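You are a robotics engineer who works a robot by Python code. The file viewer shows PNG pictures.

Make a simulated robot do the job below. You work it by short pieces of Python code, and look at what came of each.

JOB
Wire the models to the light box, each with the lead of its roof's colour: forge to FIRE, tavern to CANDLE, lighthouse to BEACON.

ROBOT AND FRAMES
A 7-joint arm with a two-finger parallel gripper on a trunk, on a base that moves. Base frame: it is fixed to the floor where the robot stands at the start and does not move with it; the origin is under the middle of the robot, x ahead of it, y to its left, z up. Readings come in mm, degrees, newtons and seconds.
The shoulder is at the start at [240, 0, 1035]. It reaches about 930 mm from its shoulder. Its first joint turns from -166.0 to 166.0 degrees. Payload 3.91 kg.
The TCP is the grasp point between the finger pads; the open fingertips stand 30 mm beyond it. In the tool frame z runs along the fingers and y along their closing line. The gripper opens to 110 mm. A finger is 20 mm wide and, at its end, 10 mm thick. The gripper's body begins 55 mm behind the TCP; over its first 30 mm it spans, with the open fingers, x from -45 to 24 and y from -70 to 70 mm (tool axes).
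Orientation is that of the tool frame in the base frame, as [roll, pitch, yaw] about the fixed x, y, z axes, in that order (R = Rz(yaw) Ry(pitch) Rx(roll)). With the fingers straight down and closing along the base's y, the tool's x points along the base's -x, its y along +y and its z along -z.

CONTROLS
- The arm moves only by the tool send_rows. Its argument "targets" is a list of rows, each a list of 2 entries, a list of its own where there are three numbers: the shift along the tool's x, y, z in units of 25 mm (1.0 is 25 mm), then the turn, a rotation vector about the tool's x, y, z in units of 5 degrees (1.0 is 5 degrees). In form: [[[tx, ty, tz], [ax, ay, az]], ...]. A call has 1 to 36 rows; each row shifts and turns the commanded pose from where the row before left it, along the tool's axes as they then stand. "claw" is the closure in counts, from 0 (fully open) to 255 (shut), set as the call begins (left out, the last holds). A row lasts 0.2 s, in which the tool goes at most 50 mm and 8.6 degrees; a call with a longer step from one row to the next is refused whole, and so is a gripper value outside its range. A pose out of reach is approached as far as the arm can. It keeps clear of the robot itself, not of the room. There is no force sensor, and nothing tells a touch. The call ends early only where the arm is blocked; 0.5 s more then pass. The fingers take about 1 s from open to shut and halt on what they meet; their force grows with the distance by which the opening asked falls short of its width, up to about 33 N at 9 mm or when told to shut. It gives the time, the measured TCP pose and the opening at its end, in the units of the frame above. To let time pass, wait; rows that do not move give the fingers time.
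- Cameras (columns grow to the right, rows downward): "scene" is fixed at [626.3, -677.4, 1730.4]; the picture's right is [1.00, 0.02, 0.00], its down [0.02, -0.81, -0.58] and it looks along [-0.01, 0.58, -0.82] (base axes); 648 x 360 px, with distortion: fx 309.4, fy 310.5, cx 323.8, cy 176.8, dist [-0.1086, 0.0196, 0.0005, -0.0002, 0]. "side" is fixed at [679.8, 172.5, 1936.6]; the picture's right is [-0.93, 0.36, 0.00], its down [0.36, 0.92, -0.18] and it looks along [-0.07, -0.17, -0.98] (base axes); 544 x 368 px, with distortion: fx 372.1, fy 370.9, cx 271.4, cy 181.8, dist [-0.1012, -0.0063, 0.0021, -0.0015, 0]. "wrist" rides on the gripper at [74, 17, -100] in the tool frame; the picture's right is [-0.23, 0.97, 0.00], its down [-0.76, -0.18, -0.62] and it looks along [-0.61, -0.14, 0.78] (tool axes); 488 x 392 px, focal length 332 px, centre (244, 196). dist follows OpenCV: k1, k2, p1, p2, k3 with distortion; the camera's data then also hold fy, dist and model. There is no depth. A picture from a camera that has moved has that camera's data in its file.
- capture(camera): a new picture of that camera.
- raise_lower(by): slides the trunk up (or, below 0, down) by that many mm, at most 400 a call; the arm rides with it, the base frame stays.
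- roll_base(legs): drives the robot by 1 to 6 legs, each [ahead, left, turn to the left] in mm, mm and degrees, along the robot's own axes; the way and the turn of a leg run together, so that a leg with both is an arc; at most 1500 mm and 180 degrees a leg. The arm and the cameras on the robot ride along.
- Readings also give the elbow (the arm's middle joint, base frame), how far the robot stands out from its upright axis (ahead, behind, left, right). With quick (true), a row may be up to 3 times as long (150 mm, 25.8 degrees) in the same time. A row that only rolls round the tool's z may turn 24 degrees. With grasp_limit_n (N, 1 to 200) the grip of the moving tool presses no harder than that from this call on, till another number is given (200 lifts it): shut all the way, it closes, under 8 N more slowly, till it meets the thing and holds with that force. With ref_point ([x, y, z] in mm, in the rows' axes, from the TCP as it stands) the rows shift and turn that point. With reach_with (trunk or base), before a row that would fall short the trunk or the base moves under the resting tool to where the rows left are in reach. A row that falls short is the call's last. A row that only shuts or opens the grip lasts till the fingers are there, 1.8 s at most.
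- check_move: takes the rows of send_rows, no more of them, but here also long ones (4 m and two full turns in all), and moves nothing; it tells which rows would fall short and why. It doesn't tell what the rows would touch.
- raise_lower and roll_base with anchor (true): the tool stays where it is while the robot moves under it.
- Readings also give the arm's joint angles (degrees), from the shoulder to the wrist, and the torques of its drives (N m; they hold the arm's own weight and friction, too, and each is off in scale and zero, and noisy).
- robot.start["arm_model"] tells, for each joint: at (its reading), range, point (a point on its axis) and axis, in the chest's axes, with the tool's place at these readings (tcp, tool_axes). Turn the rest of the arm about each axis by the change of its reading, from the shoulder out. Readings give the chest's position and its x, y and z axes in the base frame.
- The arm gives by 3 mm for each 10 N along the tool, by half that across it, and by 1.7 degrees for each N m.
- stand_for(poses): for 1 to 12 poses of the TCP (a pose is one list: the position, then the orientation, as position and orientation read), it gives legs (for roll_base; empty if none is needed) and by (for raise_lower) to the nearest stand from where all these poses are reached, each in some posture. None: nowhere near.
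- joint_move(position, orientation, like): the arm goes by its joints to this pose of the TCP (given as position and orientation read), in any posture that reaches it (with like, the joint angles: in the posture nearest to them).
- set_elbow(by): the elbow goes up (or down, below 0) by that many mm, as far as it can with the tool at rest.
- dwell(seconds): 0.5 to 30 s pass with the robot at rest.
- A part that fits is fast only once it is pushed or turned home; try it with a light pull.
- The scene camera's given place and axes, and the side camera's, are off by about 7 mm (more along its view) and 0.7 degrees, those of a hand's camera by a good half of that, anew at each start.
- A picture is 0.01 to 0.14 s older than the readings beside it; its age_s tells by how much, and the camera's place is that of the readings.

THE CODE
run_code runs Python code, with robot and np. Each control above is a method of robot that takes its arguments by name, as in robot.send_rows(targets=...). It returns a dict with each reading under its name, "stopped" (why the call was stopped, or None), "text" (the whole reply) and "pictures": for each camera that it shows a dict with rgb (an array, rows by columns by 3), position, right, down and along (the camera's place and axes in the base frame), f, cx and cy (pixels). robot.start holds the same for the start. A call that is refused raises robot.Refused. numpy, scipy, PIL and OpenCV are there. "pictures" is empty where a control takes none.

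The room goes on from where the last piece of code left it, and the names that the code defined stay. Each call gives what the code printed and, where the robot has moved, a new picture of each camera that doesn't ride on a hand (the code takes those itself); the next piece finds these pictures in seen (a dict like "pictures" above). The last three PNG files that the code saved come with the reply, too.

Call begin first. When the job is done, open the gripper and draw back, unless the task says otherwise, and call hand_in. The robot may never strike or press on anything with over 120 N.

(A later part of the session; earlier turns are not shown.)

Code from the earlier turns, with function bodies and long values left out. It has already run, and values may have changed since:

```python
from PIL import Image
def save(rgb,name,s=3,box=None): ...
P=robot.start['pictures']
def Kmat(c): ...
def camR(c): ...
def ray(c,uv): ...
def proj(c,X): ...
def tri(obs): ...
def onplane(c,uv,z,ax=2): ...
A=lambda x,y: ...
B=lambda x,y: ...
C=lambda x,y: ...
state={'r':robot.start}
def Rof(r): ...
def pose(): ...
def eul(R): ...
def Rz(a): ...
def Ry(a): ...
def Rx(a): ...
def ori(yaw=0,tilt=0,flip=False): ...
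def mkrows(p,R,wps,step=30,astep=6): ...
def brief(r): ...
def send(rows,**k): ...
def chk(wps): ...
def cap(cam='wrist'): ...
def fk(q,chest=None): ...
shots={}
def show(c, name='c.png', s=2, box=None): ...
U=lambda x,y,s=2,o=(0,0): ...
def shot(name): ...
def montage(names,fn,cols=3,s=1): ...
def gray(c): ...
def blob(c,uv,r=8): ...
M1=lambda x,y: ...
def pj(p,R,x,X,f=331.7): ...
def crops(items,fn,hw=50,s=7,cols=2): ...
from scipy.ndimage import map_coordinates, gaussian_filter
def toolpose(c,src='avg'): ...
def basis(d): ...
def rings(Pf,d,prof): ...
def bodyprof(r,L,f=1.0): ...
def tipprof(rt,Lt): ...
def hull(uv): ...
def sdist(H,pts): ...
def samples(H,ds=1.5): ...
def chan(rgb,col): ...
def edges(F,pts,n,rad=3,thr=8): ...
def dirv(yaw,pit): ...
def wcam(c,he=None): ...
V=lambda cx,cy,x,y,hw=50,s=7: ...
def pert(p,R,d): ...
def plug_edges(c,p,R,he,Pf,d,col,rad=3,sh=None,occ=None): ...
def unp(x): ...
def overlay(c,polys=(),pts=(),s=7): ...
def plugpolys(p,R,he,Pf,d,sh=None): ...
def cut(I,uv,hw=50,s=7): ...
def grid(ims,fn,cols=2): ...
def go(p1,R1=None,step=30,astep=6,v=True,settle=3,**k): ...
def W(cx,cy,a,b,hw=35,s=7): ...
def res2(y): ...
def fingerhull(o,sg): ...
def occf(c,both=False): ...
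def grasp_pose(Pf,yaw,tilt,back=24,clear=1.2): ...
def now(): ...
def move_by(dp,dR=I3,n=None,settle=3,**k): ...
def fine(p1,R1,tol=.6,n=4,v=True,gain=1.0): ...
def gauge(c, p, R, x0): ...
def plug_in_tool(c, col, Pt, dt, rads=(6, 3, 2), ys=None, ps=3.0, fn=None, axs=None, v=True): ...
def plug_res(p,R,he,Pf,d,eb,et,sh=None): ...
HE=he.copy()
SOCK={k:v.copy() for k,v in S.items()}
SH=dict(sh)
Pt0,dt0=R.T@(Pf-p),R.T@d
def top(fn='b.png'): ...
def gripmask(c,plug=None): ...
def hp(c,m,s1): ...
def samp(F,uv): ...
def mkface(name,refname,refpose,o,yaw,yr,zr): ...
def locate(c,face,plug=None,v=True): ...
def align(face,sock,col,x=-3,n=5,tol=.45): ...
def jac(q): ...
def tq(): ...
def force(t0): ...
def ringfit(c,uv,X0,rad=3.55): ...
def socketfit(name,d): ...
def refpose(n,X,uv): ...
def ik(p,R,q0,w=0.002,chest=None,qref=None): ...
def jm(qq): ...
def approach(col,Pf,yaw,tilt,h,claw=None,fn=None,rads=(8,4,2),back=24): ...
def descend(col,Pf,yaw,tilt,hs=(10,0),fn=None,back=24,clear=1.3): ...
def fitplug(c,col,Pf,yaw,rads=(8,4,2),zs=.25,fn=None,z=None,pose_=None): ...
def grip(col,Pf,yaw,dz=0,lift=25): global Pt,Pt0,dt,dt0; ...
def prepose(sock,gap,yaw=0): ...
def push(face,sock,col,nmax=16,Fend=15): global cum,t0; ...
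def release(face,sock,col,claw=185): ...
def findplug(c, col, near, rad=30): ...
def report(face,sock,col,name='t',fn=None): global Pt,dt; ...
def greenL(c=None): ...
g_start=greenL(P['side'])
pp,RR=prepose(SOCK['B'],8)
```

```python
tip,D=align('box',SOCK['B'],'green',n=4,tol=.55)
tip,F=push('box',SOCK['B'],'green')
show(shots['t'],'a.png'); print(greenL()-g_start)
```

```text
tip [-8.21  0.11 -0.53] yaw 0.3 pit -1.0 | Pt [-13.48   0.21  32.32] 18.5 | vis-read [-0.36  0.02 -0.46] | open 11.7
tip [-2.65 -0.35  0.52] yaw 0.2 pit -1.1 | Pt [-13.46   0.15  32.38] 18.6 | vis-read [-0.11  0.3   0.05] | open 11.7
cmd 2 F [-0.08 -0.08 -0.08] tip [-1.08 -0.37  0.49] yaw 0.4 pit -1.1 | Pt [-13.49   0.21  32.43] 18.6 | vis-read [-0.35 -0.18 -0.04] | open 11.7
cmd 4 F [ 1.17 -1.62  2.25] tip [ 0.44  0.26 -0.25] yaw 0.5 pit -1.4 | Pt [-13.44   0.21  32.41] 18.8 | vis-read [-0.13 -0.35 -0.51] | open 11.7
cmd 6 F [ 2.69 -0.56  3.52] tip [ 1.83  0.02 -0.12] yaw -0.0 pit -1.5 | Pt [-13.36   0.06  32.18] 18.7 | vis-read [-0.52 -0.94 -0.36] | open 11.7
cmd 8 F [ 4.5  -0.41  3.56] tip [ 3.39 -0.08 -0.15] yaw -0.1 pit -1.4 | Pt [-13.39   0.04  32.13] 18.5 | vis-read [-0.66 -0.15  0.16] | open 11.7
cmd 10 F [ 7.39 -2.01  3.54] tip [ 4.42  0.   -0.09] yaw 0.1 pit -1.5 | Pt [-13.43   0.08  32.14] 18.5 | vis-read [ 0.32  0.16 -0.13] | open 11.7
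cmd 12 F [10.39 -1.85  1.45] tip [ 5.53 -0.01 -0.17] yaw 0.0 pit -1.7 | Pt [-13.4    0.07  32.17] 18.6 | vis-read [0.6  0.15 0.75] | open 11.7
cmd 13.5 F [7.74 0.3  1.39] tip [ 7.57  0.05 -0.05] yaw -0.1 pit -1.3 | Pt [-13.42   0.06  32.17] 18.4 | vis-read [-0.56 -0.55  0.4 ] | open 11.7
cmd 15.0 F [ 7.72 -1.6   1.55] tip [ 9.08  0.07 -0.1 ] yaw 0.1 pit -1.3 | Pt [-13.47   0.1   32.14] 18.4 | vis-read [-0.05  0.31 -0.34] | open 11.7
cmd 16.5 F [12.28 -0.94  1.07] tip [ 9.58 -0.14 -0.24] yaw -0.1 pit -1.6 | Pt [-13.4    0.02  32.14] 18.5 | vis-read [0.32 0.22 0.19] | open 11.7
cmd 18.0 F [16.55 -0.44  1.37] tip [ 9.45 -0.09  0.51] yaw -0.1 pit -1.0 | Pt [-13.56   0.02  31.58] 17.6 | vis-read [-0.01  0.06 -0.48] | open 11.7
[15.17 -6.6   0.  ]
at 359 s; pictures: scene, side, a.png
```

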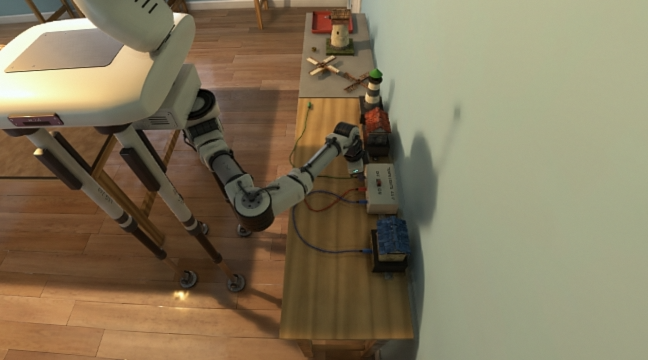

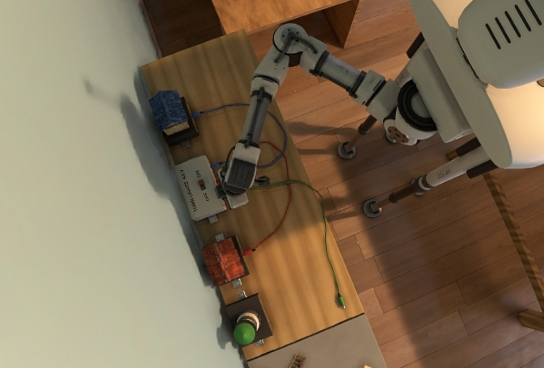

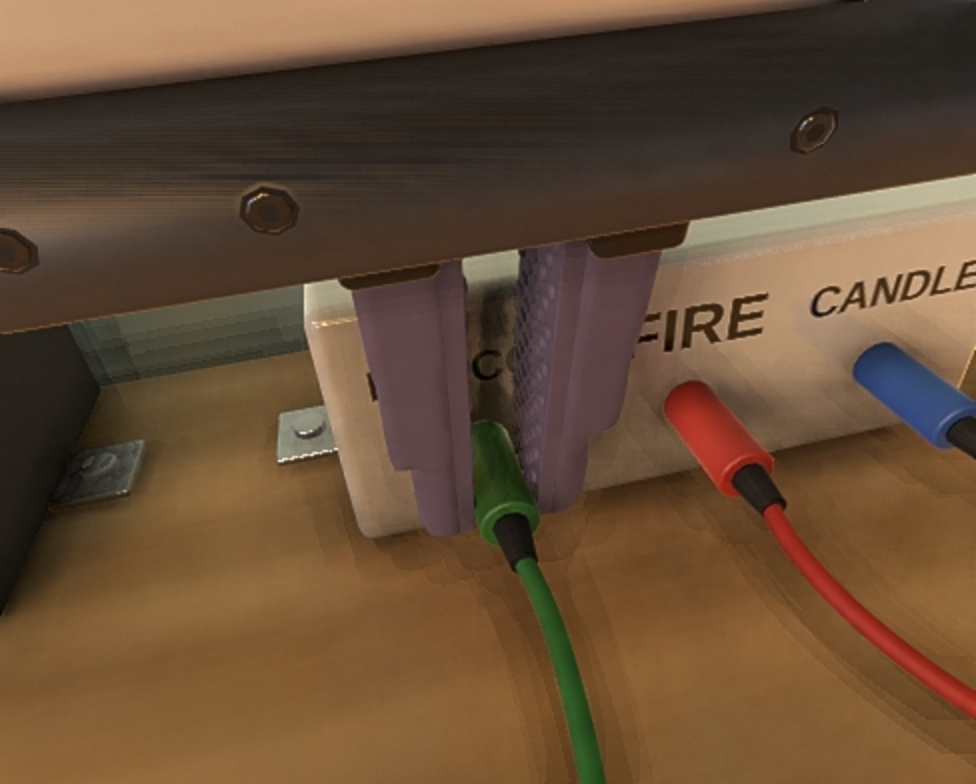

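```python
c=release('box',SOCK['B'],'green'); show(c,'b.png')
go((660,60,940),ori(10,20))
go((590,300,930),ori(60,22))
go((541,365,885),ori(82,24),claw=180)
c=shot('t'); show(c,'a.png')
X,v=findplug(c,'green',(543,390)); v=v if v[1]>0 else -v; yaw=np.degrees(np.arctan2(v[1],v[0])); print(X,yaw)
xp=fitplug(c,'green',X+dirv(yaw,0)*13,yaw,fn='c.png'); Pf,yaw=xp[:3],xp[3]
```

```text
dx -3.0 F [ 7.9  -1.4   1.43] tip [ 9.7  -0.11 -0.24] yaw 0.0 pit -1.3 | Pt [-13.44   0.07  32.15] 18.4 | vis-read [-0.34 -0.49  0.22] | open 11.7
dx -3.0 F [-2.63 -0.85  3.34] tip [ 9.47 -0.04  0.04] yaw -0.1 pit -0.8 | Pt [-13.42   0.04  32.02] 18.3 | vis-read [-0.26 -0.19 -0.31] | open 11.7
reseat F [ 2.61 -1.94  3.61] tip [ 9.49 -0.05 -0.05] yaw 0.0 pit -1.1 | Pt [-13.42   0.03  32.09] 18.3 | vis-read [-0.42 -0.45 -0.07] | open 11.7
F [ 2.83 -1.96  3.47]
t 364.5 pos [748.0, -25.8, 854.3] ori [179.9, 17.3, -179.8] open 30.6 q [60.7, 91.8, -91.0, 114.8, 77.1, -78.3, 55.7] elbow [448.5, -295.3, 1059.6] stopped None
t 369.0 pos [662.8, 59.0, 937.8] ori [-179.8, 19.8, -170.2] open 30.6 q [58.2, 96.6, -78.6, 130.4, 84.5, -85.6, 63.6] elbow [456.3, -286.0, 1095.4] stopped None
t 371.5 pos [588.1, 301.8, 932.4] ori [-179.7, 22.4, -120.0] open 30.6 q [25.7, 95.7, -79.7, 124.8, 86.0, -78.2, 41.0] elbow [577.8, -129.0, 1086.2] stopped None
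t 373.0 pos [538.7, 364.6, 881.5] ori [179.6, 23.8, -98.0] open 32.6 q [17.1, 90.8, -85.0, 123.0, 83.9, -71.8, 25.1] elbow [592.8, -73.9, 1043.4] stopped None
[548.86 391.63 806.3 ] 88.23755527847484
plug [549.01 403.34 806.28  89.82   0.33   0.77] n 82 9 rms 0.13
at 373 s; pictures: scene, side, b.png, a.png, c.png
```

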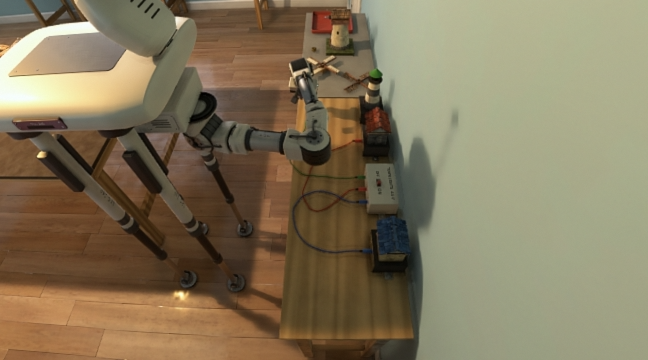

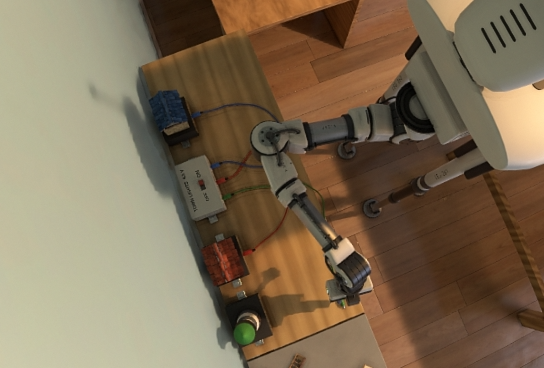

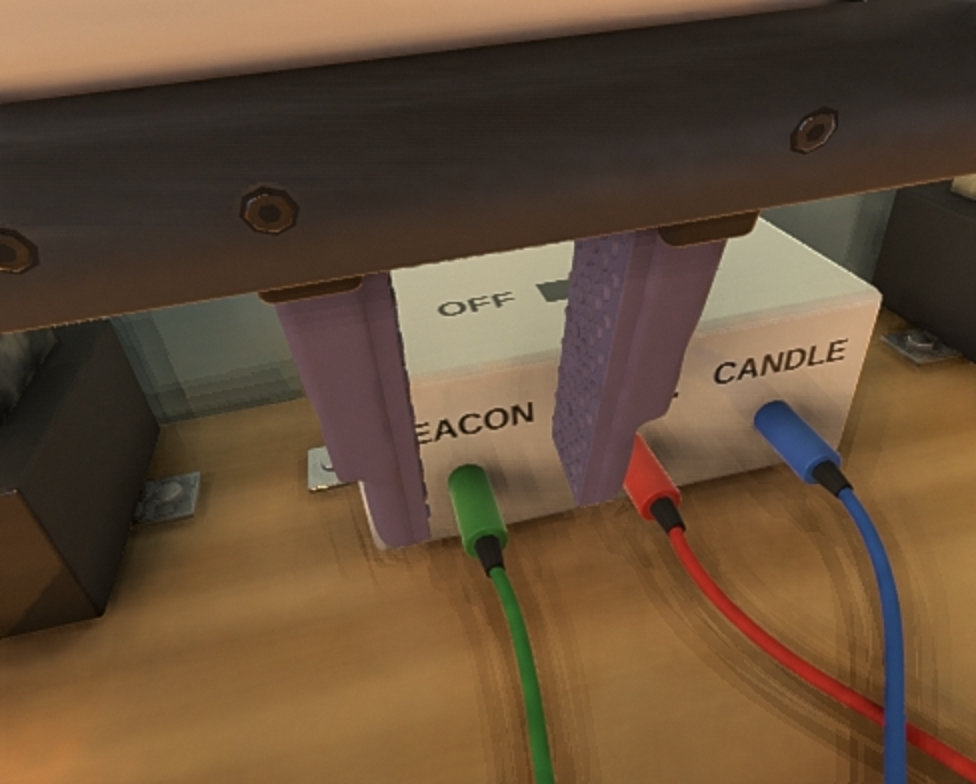

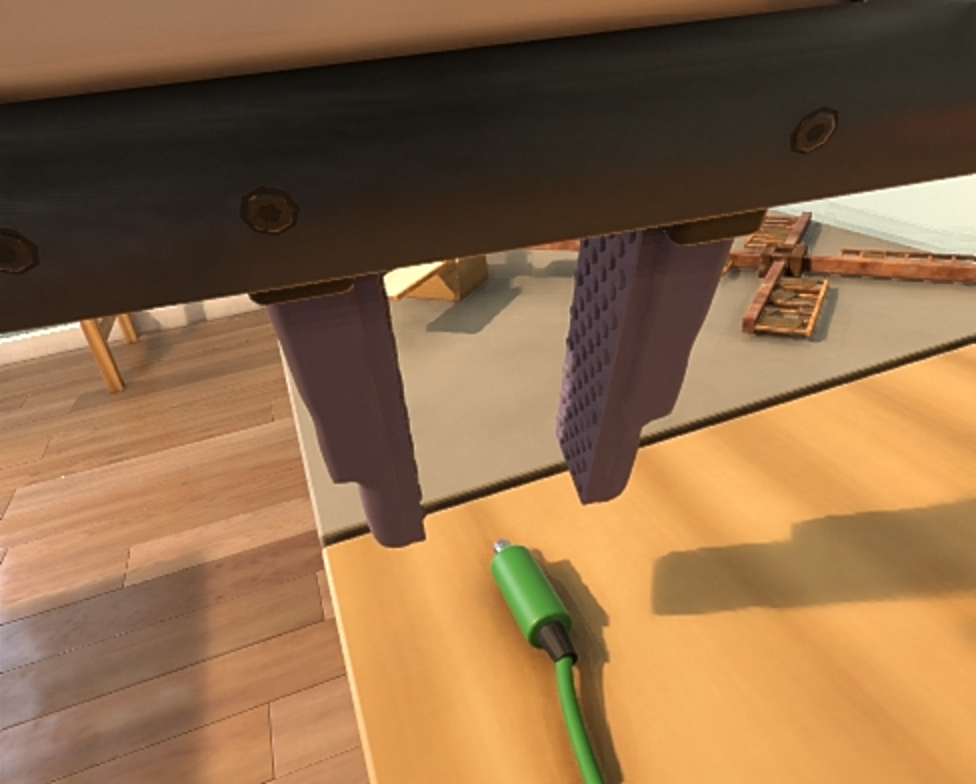

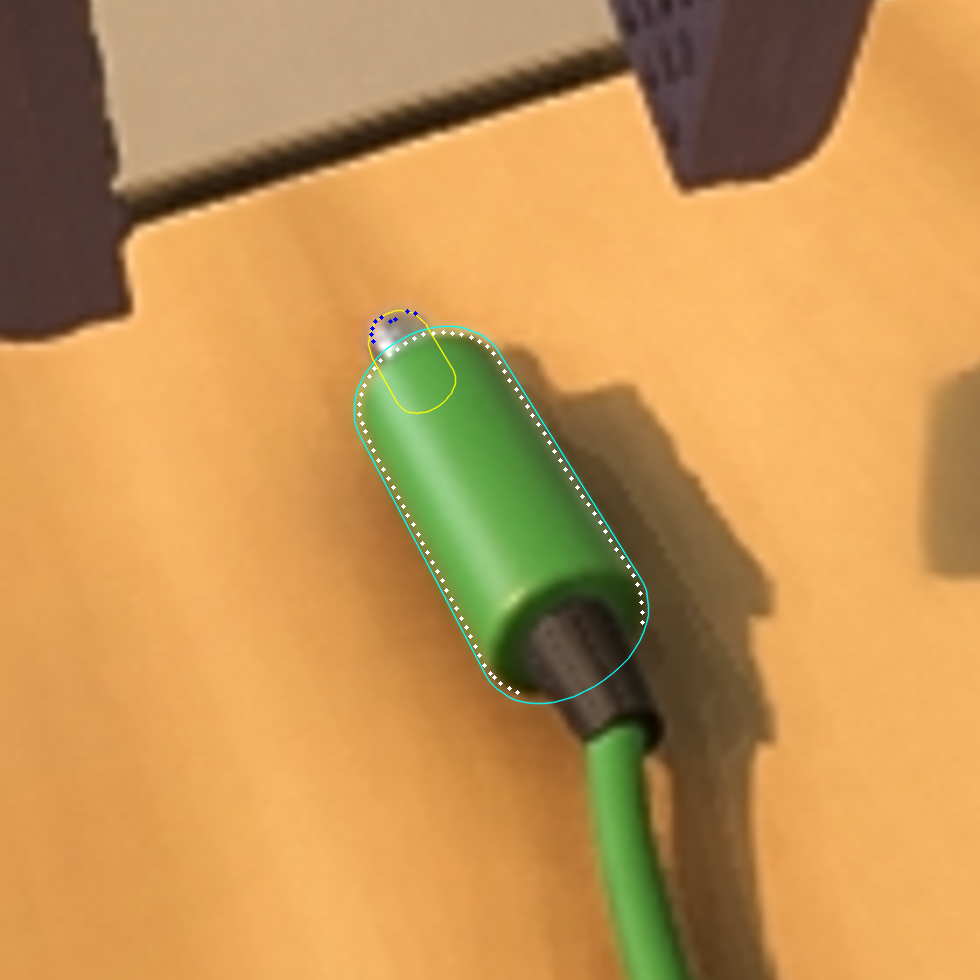

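```python
Pf,yaw=descend('green',Pf,yaw,24,(22,9,1.5),fn='a.png'); brief(state['r'])
```

```text
plug [548.95 402.69 806.27  89.69   0.25   0.8 ] n 89 7 rms 0.14
 h 22 off [-1.88 -1.68 23.05] [-0.08 -0.49  0.01] [0.19, 19.2, 10.23, 0.88, -0.16, 0.42, 0.08]
plug [550.17 404.32 806.35  89.71   0.72   0.65] n 90 4 rms 0.24
 h 9 off [-0.18  0.82 10.6 ] [-0.17  0.02  0.02] [0.44, 19.39, 10.34, 0.94, -0.13, 0.46, -0.04]
plug [549.36 404.11 806.32  89.87   0.65   0.86] n 90 0 rms 0.16
 h 1.5 off [ 0.5  -0.29  0.33] [ 0.42  0.01 -0.17] [0.12, 19.55, 10.17, 1.11, -0.13, 0.45, 0.02]
t 376.7 pos [550.1, 377.2, 833.7] ori [-179.9, 24.4, -90.3] open 32.6 q [16.2, 85.8, -90.1, 119.0, 80.6, -68.3, 14.0] elbow [592.8, -66.3, 1010.9] stopped None
at 377 s; pictures: scene, side, a.png
```

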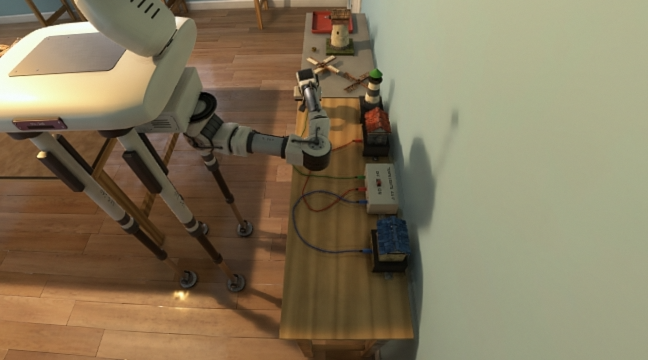

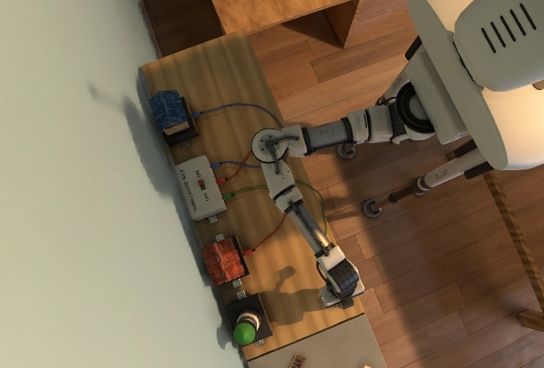

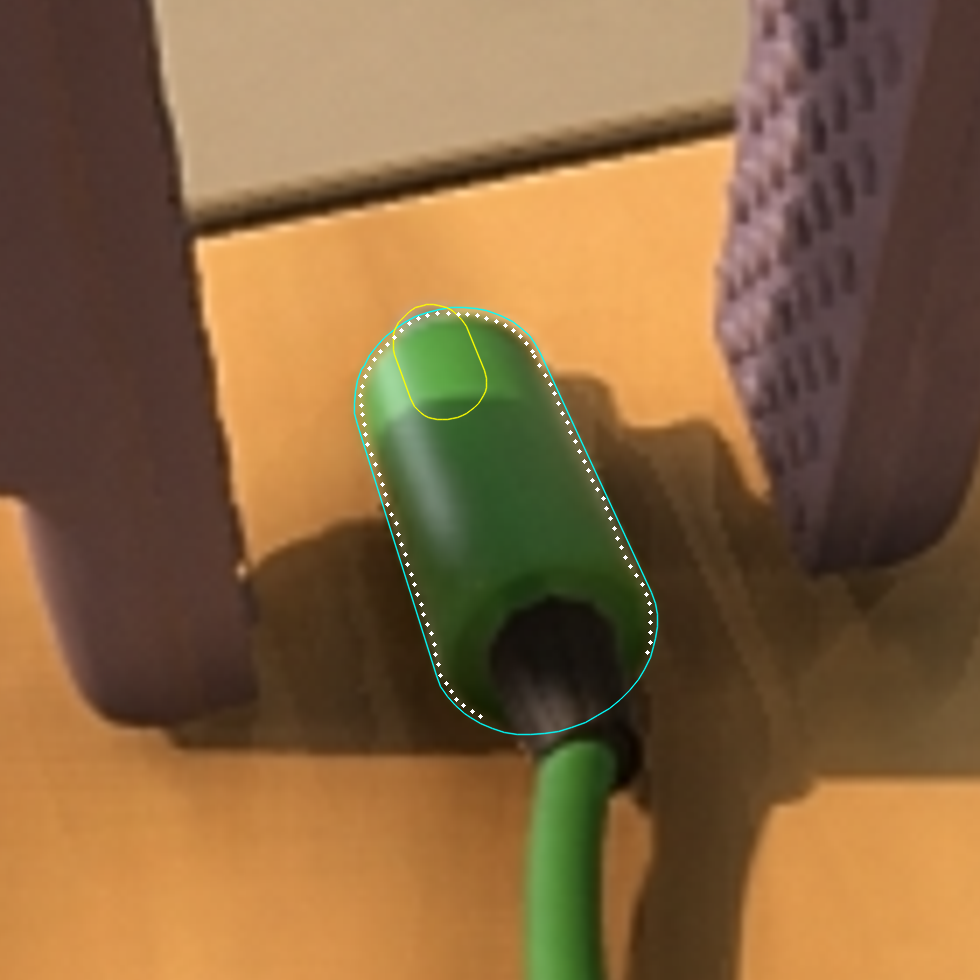

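```python
SH['b']=.8
grip('green',Pf,yaw,-.5,lift=30)
assert 10<state['r']['opening']<13
Pt,dt=Pt0.copy(),dt0.copy()
go((630,360,870),ori(55,24),step=10,astep=4)
go((690,340,860),ori(10,24),step=10,astep=4)
go(*prepose(SOCK['light'],15),step=8,astep=4)
tip,D=report('light',SOCK['light'],'green',fn='c.png'); show(shots['t'],'a.png'); top()
```

```text
F [ 0.02  0.45 -0.55]
plug [549.39 404.12 806.33  89.82   0.77   0.85] n 90 0 rms 0.18
pre [-13.06   0.38  35.54] [-0.92  0.    0.4 ] corner z 801.8470449720528
t 379.4 pos [550.2, 377.2, 833.2] ori [-179.9, 24.4, -90.3] open 11.2 q [16.2, 86.0, -90.8, 118.9, 80.4, -67.6, 14.1] elbow [595.0, -65.9, 1013.8] stopped None
F [-0.03  0.38 -0.31]
plug in tool [-13.71   0.11  34.63   0.68  22.68] n 30 0 rms 0.26
t 381.1 pos [550.6, 377.0, 863.4] ori [-179.9, 24.4, -90.3] open 11.2 q [16.1, 87.7, -87.1, 119.0, 83.7, -70.0, 14.0] elbow [595.8, -66.5, 1026.1] stopped None
plug in tool [-13.83   0.04  34.88   0.51  23.54] n 30 0 rms 0.17
t 383.6 pos [628.7, 359.8, 869.6] ori [179.8, 23.7, -125.0] open 11.2 q [16.7, 91.6, -87.5, 114.2, 76.3, -74.2, 44.5] elbow [596.1, -67.4, 1043.0] stopped None
t 386.7 pos [691.4, 340.5, 860.4] ori [-179.9, 23.9, -170.1] open 11.2 q [11.2, 93.9, -90.5, 105.3, 69.8, -86.3, 85.2] elbow [602.5, -35.0, 1058.0] stopped None
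t 388.2 pos [717.2, 333.9, 854.4] ori [-179.9, 23.8, -179.5] open 11.2 q [9.8, 92.9, -91.0, 100.1, 68.9, -88.6, 90.4] elbow [600.5, -25.0, 1047.9] stopped None
tip [-15.13  -0.41   0.72] yaw 0.4 pit 0.3 | Pt [-13.51  -0.07  34.35] 23.4 | vis-read [0.59 0.12 0.03] | open 11.2
at 388 s; pictures: scene, side, c.png, a.png, b.png
```

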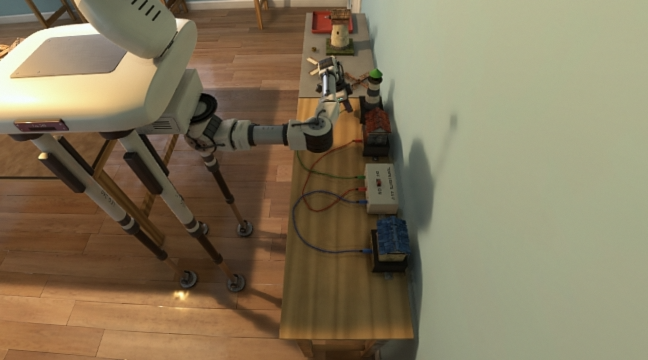

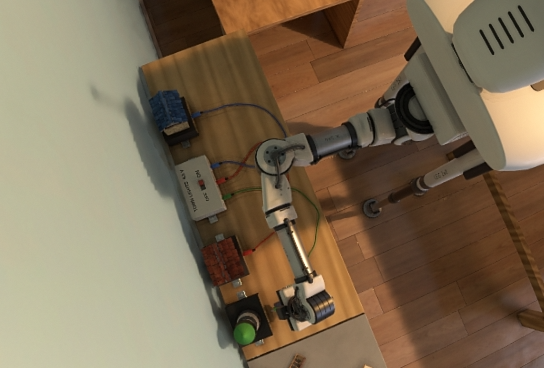

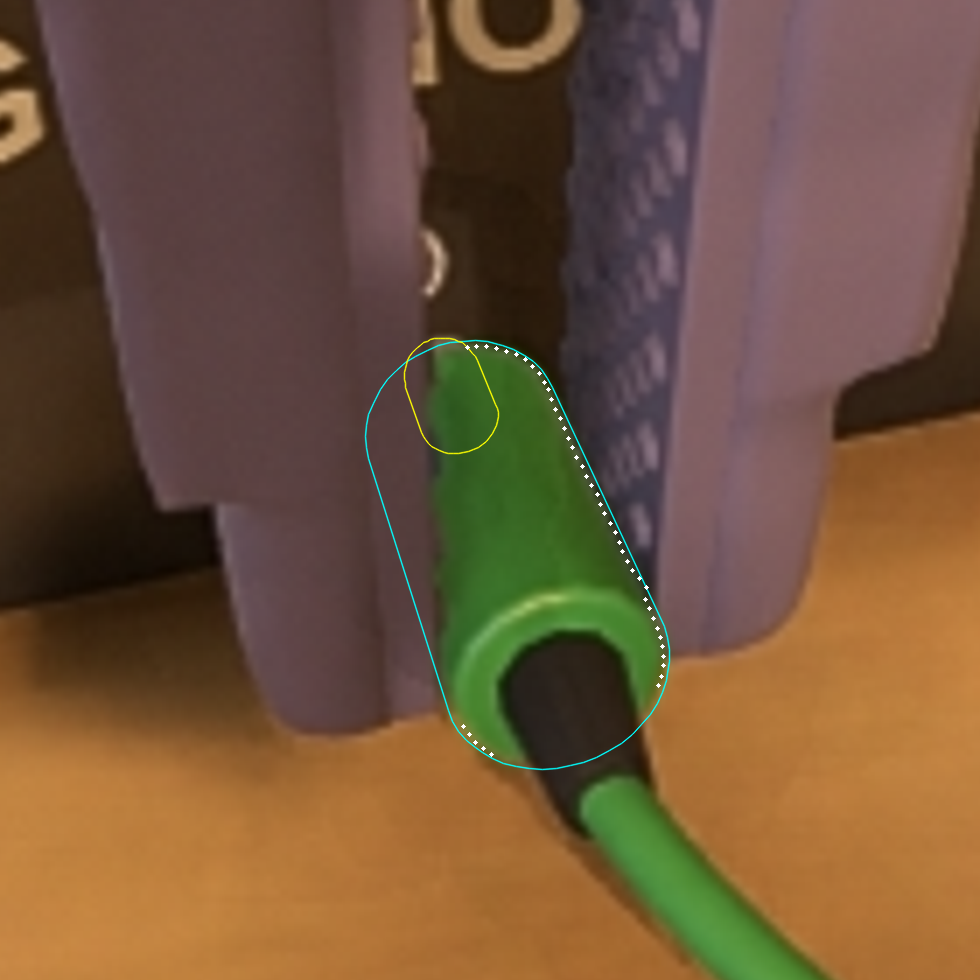

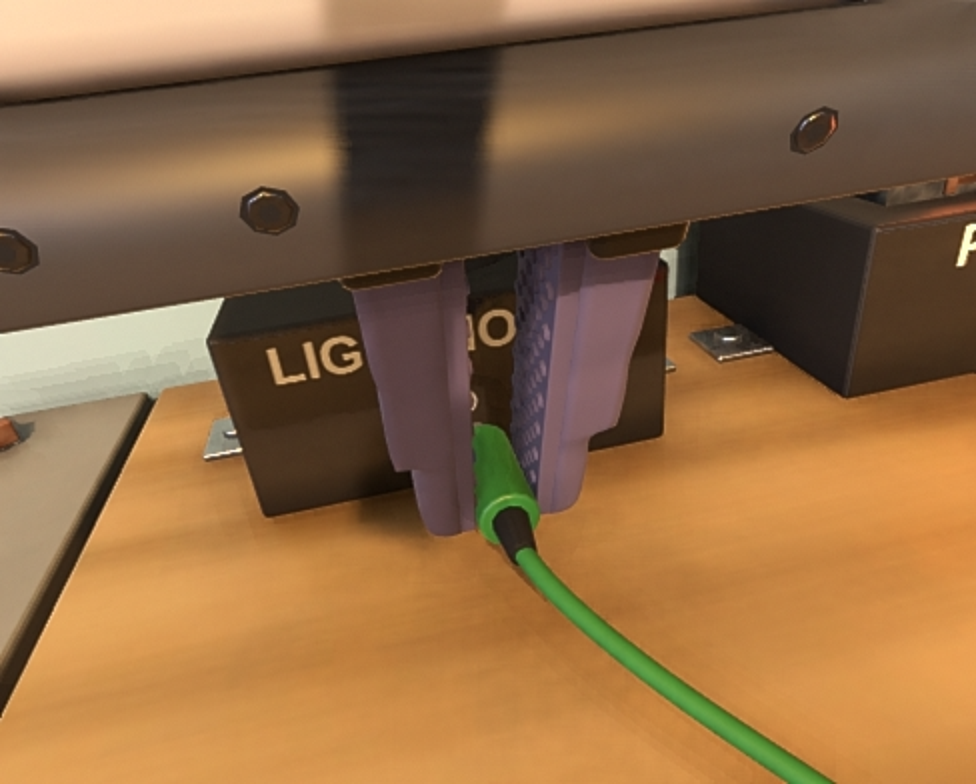

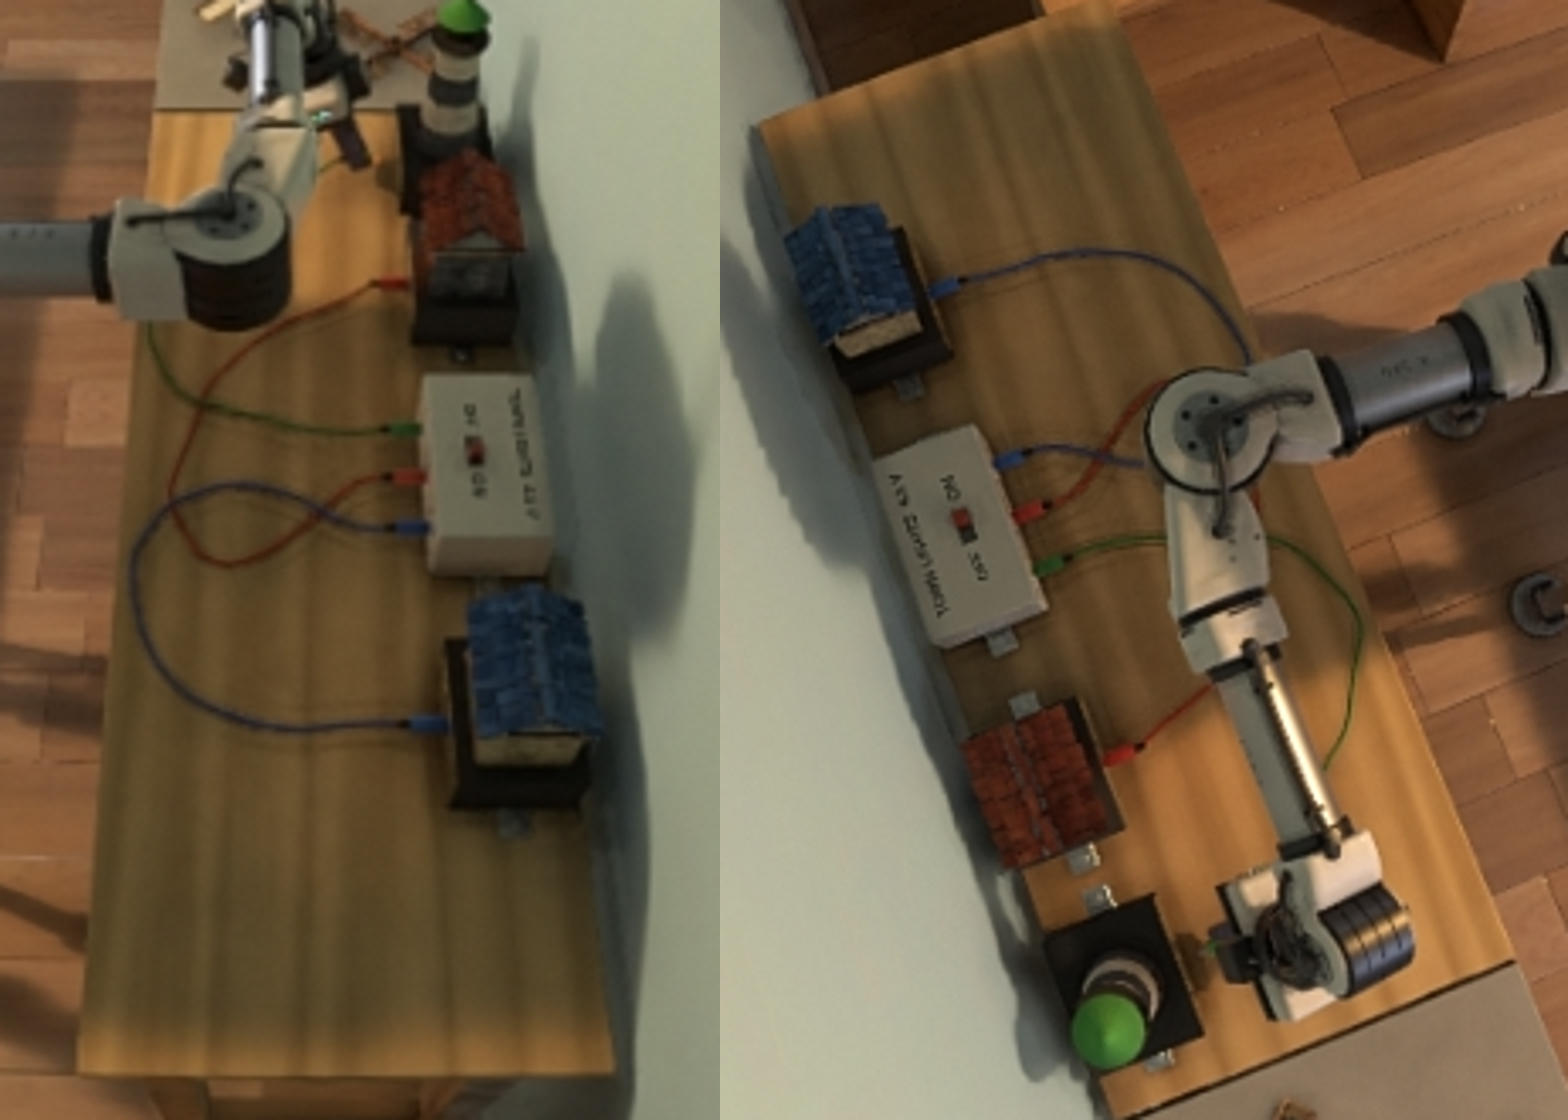

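```python
Pt0=np.array([-13.85,.05,34.85]); dt0=np.array([-np.cos(np.radians(23.4)),0,np.sin(np.radians(23.4))])
tip,D=align('light',SOCK['light'],'green',n=4,tol=.55)
tip,F=push('light',SOCK['light'],'green')
show(shots['t'],'a.png')
```

```text
tip [-14.82  -0.43   0.64] yaw 0.5 pit 0.7 | Pt [-13.74  -0.1   34.6 ] 23.0 | vis-read [0.59 0.12 0.03] | open 11.2
tip [-3.5   0.48 -0.24] yaw 0.4 pit 0.9 | Pt [-13.74  -0.1   34.59] 22.9 | vis-read [-0.47 -0.24  0.74] | open 11.2
cmd 2 F [ 0.28  0.15 -0.36] tip [-1.01  0.43 -0.16] yaw 0.5 pit 0.9 | Pt [-13.73  -0.1   34.57] 23.0 | vis-read [ 0.37 -0.01  0.67] | open 11.2
cmd 4 F [ 0.43  0.19 -0.41] tip [0.56 0.37 0.08] yaw 0.3 pit 0.8 | Pt [-13.7   -0.14  34.56] 23.0 | vis-read [ 0.09 -0.63  0.62] | open 11.2
cmd 6 F [1.23 2.25 0.54] tip [ 2.49 -0.17 -0.44] yaw 0.3 pit 0.3 | Pt [-13.82  -0.13  34.76] 23.5 | vis-read [ 0.5   0.03 -0.05] | open 11.2
cmd 8 F [3.08 1.65 2.39] tip [ 3.65 -0.19 -0.39] yaw 0.4 pit -0.1 | Pt [-13.82  -0.14  34.76] 23.5 | vis-read [0.22 0.52 0.5 ] | open 11.2
cmd 10 F [5.13 1.84 0.84] tip [ 5.22 -0.2  -0.51] yaw 0.3 pit -0.1 | Pt [-13.84  -0.13  34.77] 23.5 | vis-read [-0.57  0.45  0.33] | open 11.2
cmd 12 F [7.37 2.09 2.25] tip [ 5.96 -0.19 -0.5 ] yaw 0.4 pit -0.3 | Pt [-13.84  -0.13  34.76] 23.5 | vis-read [-0.77 -0.05  0.1 ] | open 11.2
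cmd 14 F [10.57  2.83  2.6 ] tip [ 7.1  -0.16 -0.43] yaw 0.4 pit -0.5 | Pt [-13.86  -0.11  34.73] 23.5 | vis-read [-0.08  0.4  -0.19] | open 11.2
cmd 15.5 F [8.2  2.4  1.24] tip [ 9.47 -0.18 -0.51] yaw 0.4 pit -0.3 | Pt [-13.85  -0.12  34.75] 23.4 | vis-read [-1.06 -0.42  0.34] | open 11.2
cmd 17.0 F [8.15 2.49 3.02] tip [10.62 -0.15 -0.56] yaw 0.5 pit -0.4 | Pt [-13.85  -0.11  34.73] 23.5 | vis-read [ 0.16 -0.27  0.73] | open 11.2
cmd 18.5 F [11.45  3.33  0.65] tip [11.05 -0.22 -0.62] yaw 0.4 pit -0.5 | Pt [-13.8   -0.17  34.75] 23.5 | vis-read [ 0.18 -0.34  0.73] | open 11.2
cmd 20.0 F [13.79  1.66  0.7 ] tip [11.07 -0.19 -0.64] yaw 0.5 pit -0.5 | Pt [-13.82  -0.15  34.76] 23.5 | vis-read [ 0.4  -0.14  0.57] | open 11.2
cmd 21.5 F [19.02  2.57  0.94] tip [11.06 -0.19 -0.69] yaw 0.6 pit -0.8 | Pt [-13.8   -0.15  34.71] 23.4 | vis-read [-0.03 -0.01  0.8 ] | open 11.2
at 400 s; pictures: scene, side, a.png
```

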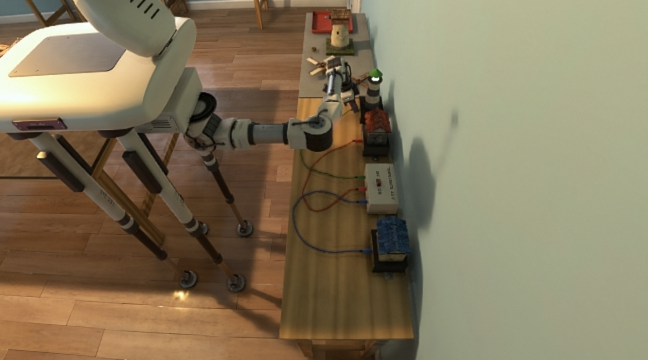

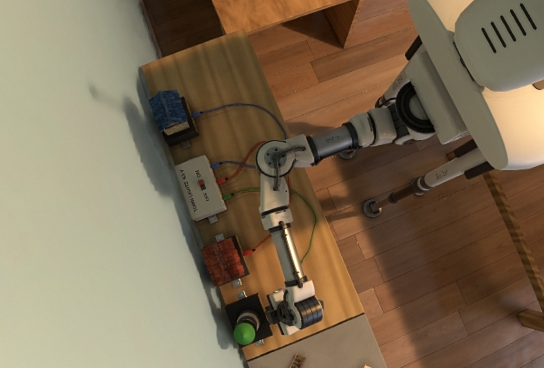

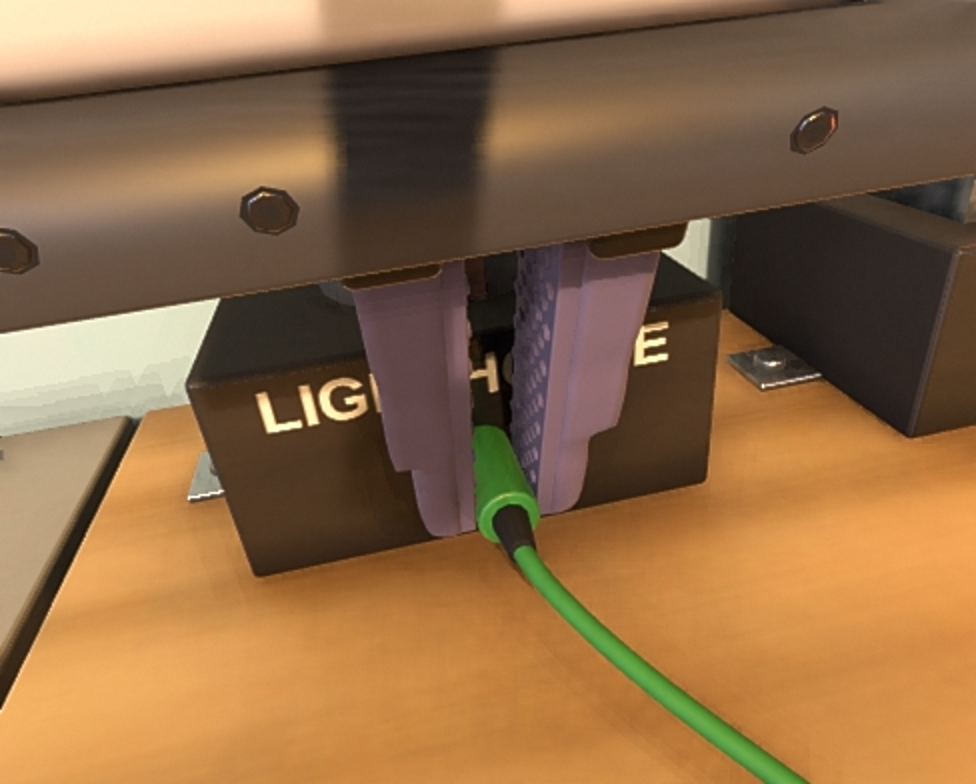

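```python
c=release('light',SOCK['light'],'green')
go((690,335,930),ori(0,15),claw=0)
ims=[]
for n,y in [('e0',334),('e1',154),('e2',-76),('e3',-306)]:
    go((700,y+25,905),ori(-25,12)); c=shot(n)
montage(['e0','e1','e2','e3'],'a.png',2,1.6)
grid([cut(overlay(shots[n]),pj(*toolpose(shots[n]),HE,SOCK[k]-[10,0,0]),33) for n,k in [('e0','light'),('e1','forge'),('e2','B'),('e2','F'),('e2','C'),('e3','tav')]],'b.png',3)
for n,k,col in [('e0','light','green'),('e1','forge','red'),('e2','B','green'),('e2','F','red'),('e2','C','blue'),('e3','tav','blue')]:
    print(k,end=' '); fitplug(shots[n],col,SOCK[k]+[.7,0,0],0,z=SOCK[k][2],rads=(4,2))
```

```text
dx -3.0 F [11.65  0.79  0.91] tip [11.13 -0.22 -0.65] yaw 0.4 pit -0.3 | Pt [-13.81  -0.16  34.68] 23.3 | vis-read [0.01 0.12 0.8 ] | open 11.2
dx -3.0 F [ 3.81 -1.58  0.96] tip [11.06 -0.25 -0.55] yaw 0.2 pit 0.2 | Pt [-13.8   -0.13  34.69] 23.3 | vis-read [ 0.22 -0.16  0.35] | open 11.2
dx -1.8 F [-1.77 -3.39  1.  ] tip [11.07 -0.28 -0.52] yaw 0.1 pit 0.5 | Pt [-13.8   -0.14  34.69] 23.3 | vis-read [ 0.67 -0.21  0.38] | open 11.2
reseat F [3.72 0.45 0.37] tip [11.   -0.27 -0.51] yaw 0.1 pit 0.3 | Pt [-13.78  -0.14  34.67] 23.3 | vis-read [0.24 0.3  1.02] | open 11.2
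F [3.86 0.67 0.42]
t 406.4 pos [744.0, 334.5, 851.4] ori [-179.9, 23.6, -179.8] open 30.5 q [9.1, 92.0, -91.2, 95.0, 68.3, -87.1, 86.7] elbow [600.3, -24.5, 1048.7] stopped None
t 411.0 pos [689.5, 334.8, 928.6] ori [179.8, 15.0, 179.9] open 110.0 q [9.0, 94.1, -81.5, 98.3, 80.1, -97.2, 87.8] elbow [599.7, -21.4, 1076.0] stopped None
t 412.7 pos [698.6, 360.0, 904.6] ori [-180.0, 12.2, 154.9] open 110.0 q [1.7, 91.5, -82.7, 87.6, 79.6, -101.6, 109.3] elbow [599.4, 24.7, 1060.8] stopped None
t 414.8 pos [702.2, 179.9, 903.4] ori [-179.8, 11.8, 155.0] open 110.0 q [29.9, 93.3, -82.2, 109.7, 84.2, -99.2, 103.7] elbow [567.2, -150.9, 1061.1] stopped None
t 417.1 pos [699.1, -54.0, 905.5] ori [179.9, 11.9, 155.0] open 110.0 q [63.8, 91.9, -78.8, 118.3, 85.2, -96.6, 78.5] elbow [429.1, -308.0, 1046.6] stopped None
t 419.4 pos [700.6, -279.4, 905.7] ori [179.9, 11.9, 155.0] open 110.0 q [82.9, 90.2, -78.7, 103.2, 84.4, -92.5, 44.5] elbow [320.6, -350.7, 1036.7] stopped None
light plug [769.04 334.59 826.45   0.9    0.37   0.52] n 68 0 rms 0.19
forge plug [769.05 153.81 826.56   0.36   0.5    0.79] n 69 0 rms 0.08
B plug [768.48 -24.44 825.83   0.23   0.34   0.84] n 77 0 rms 0.13
F plug [768.58 -76.3  825.95   0.05   0.56   0.92] n 68 0 rms 0.11
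C plug [ 767.67 -128.26  826.06   -0.14    0.32    0.48] n 64 0 rms 0.26
tav plug [ 769.97 -305.67  824.99   -0.32    0.38    0.06] n 67 0 rms 0.19
at 419 s; pictures: scene, side, a.png, b.png
```

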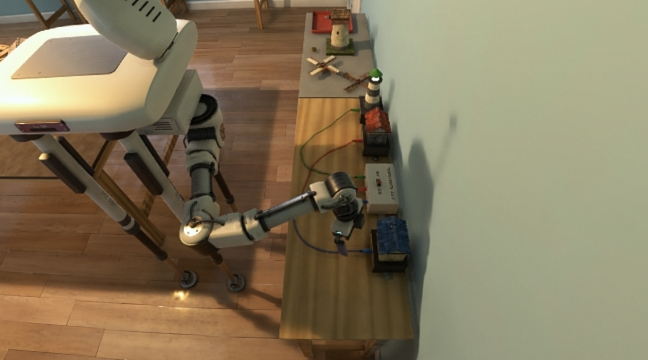

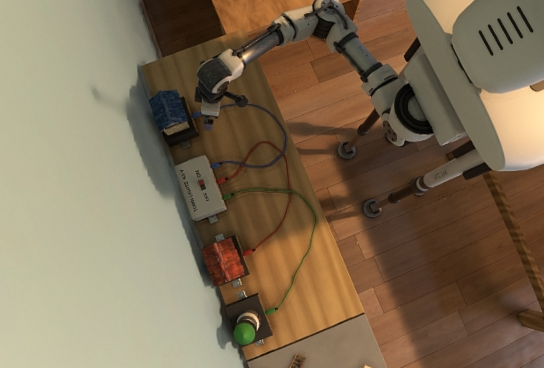

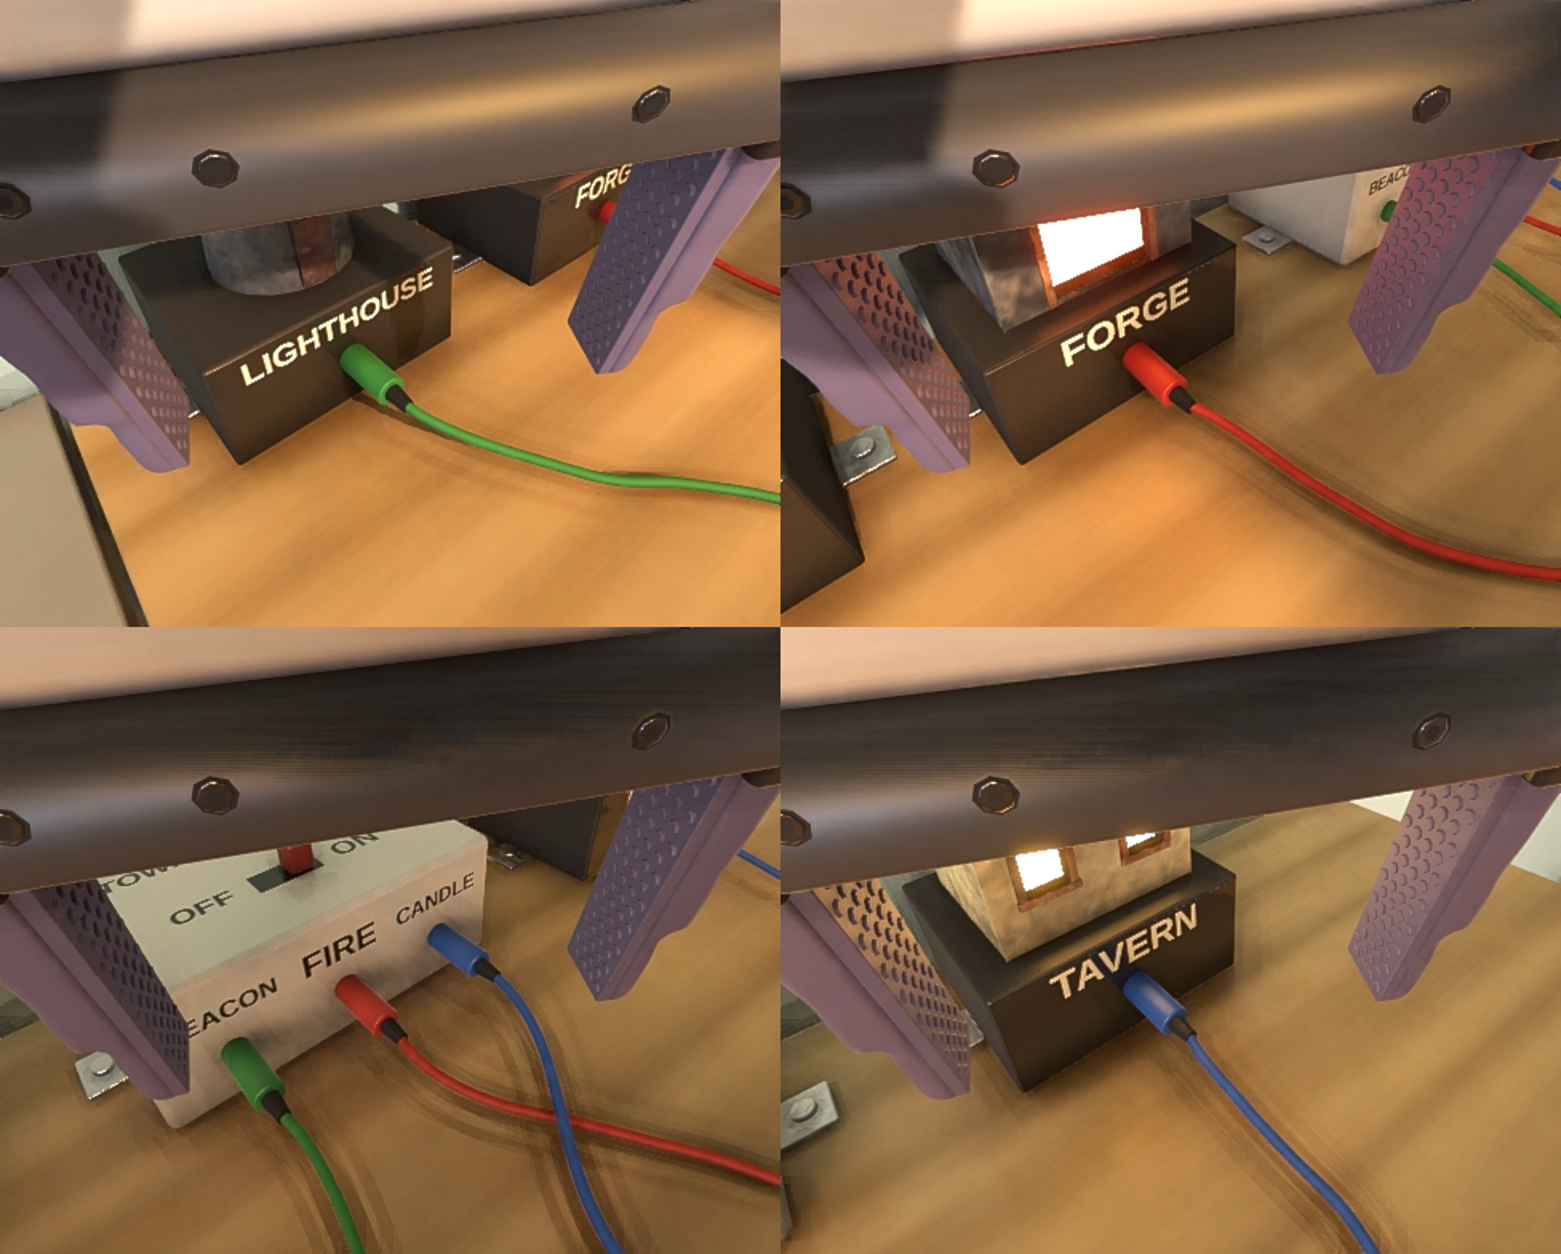

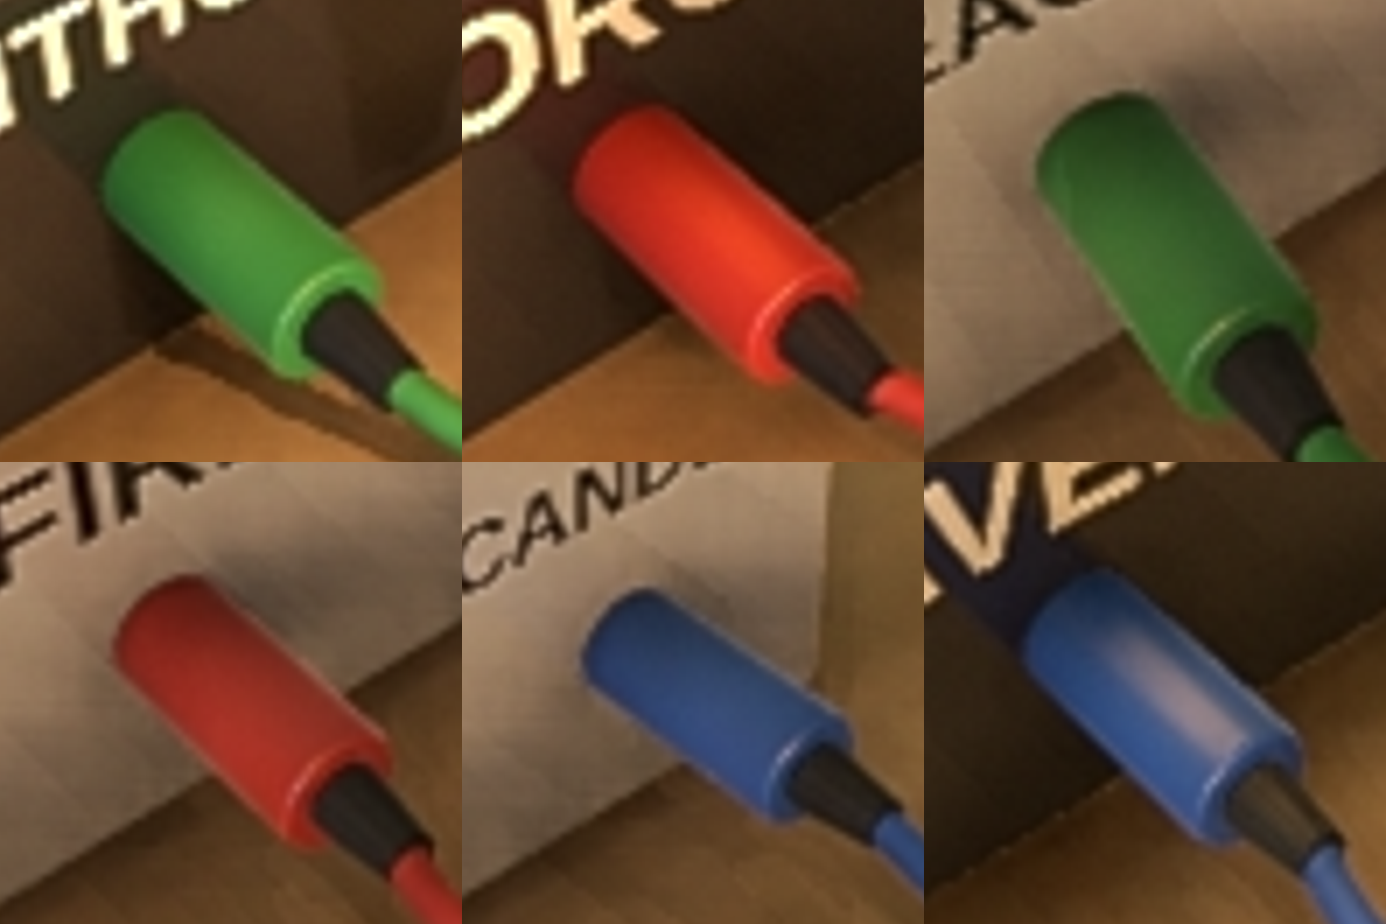

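```python
go((640,-300,980),ori(-10,10))
go((450,-400,1050),ori(-10,0))
r=robot.dwell(seconds=5); state['r']=r; brief(r)
top()
a=cap('scene')['rgb']
Image.fromarray(np.hstack([P['scene']['rgb'][:,260:440],a[:,260:440]])).resize((1080,1080),Image.BICUBIC).save('a.png')
```

```text
t 420.9 pos [640.1, -299.0, 979.4] ori [-179.9, 10.3, 170.0] open 110.0 q [91.0, 93.4, -70.5, 106.2, 94.2, -98.4, 26.0] elbow [265.2, -360.8, 1068.0] stopped None
t 423.2 pos [449.6, -401.7, 1049.1] ori [-179.7, 0.0, 170.2] open 110.0 q [117.3, 106.6, -70.0, 103.4, 111.3, -104.6, 1.5] elbow [112.4, -318.5, 1149.4] stopped None
t 428.2 pos [449.9, -401.6, 1049.0] ori [-179.7, 0.0, 170.2] open 110.0 q [117.3, 106.6, -70.0, 103.4, 111.3, -104.6, 1.6] elbow [112.4, -318.5, 1149.4] stopped None
at 428 s; pictures: scene, side, b.png, a.png
```

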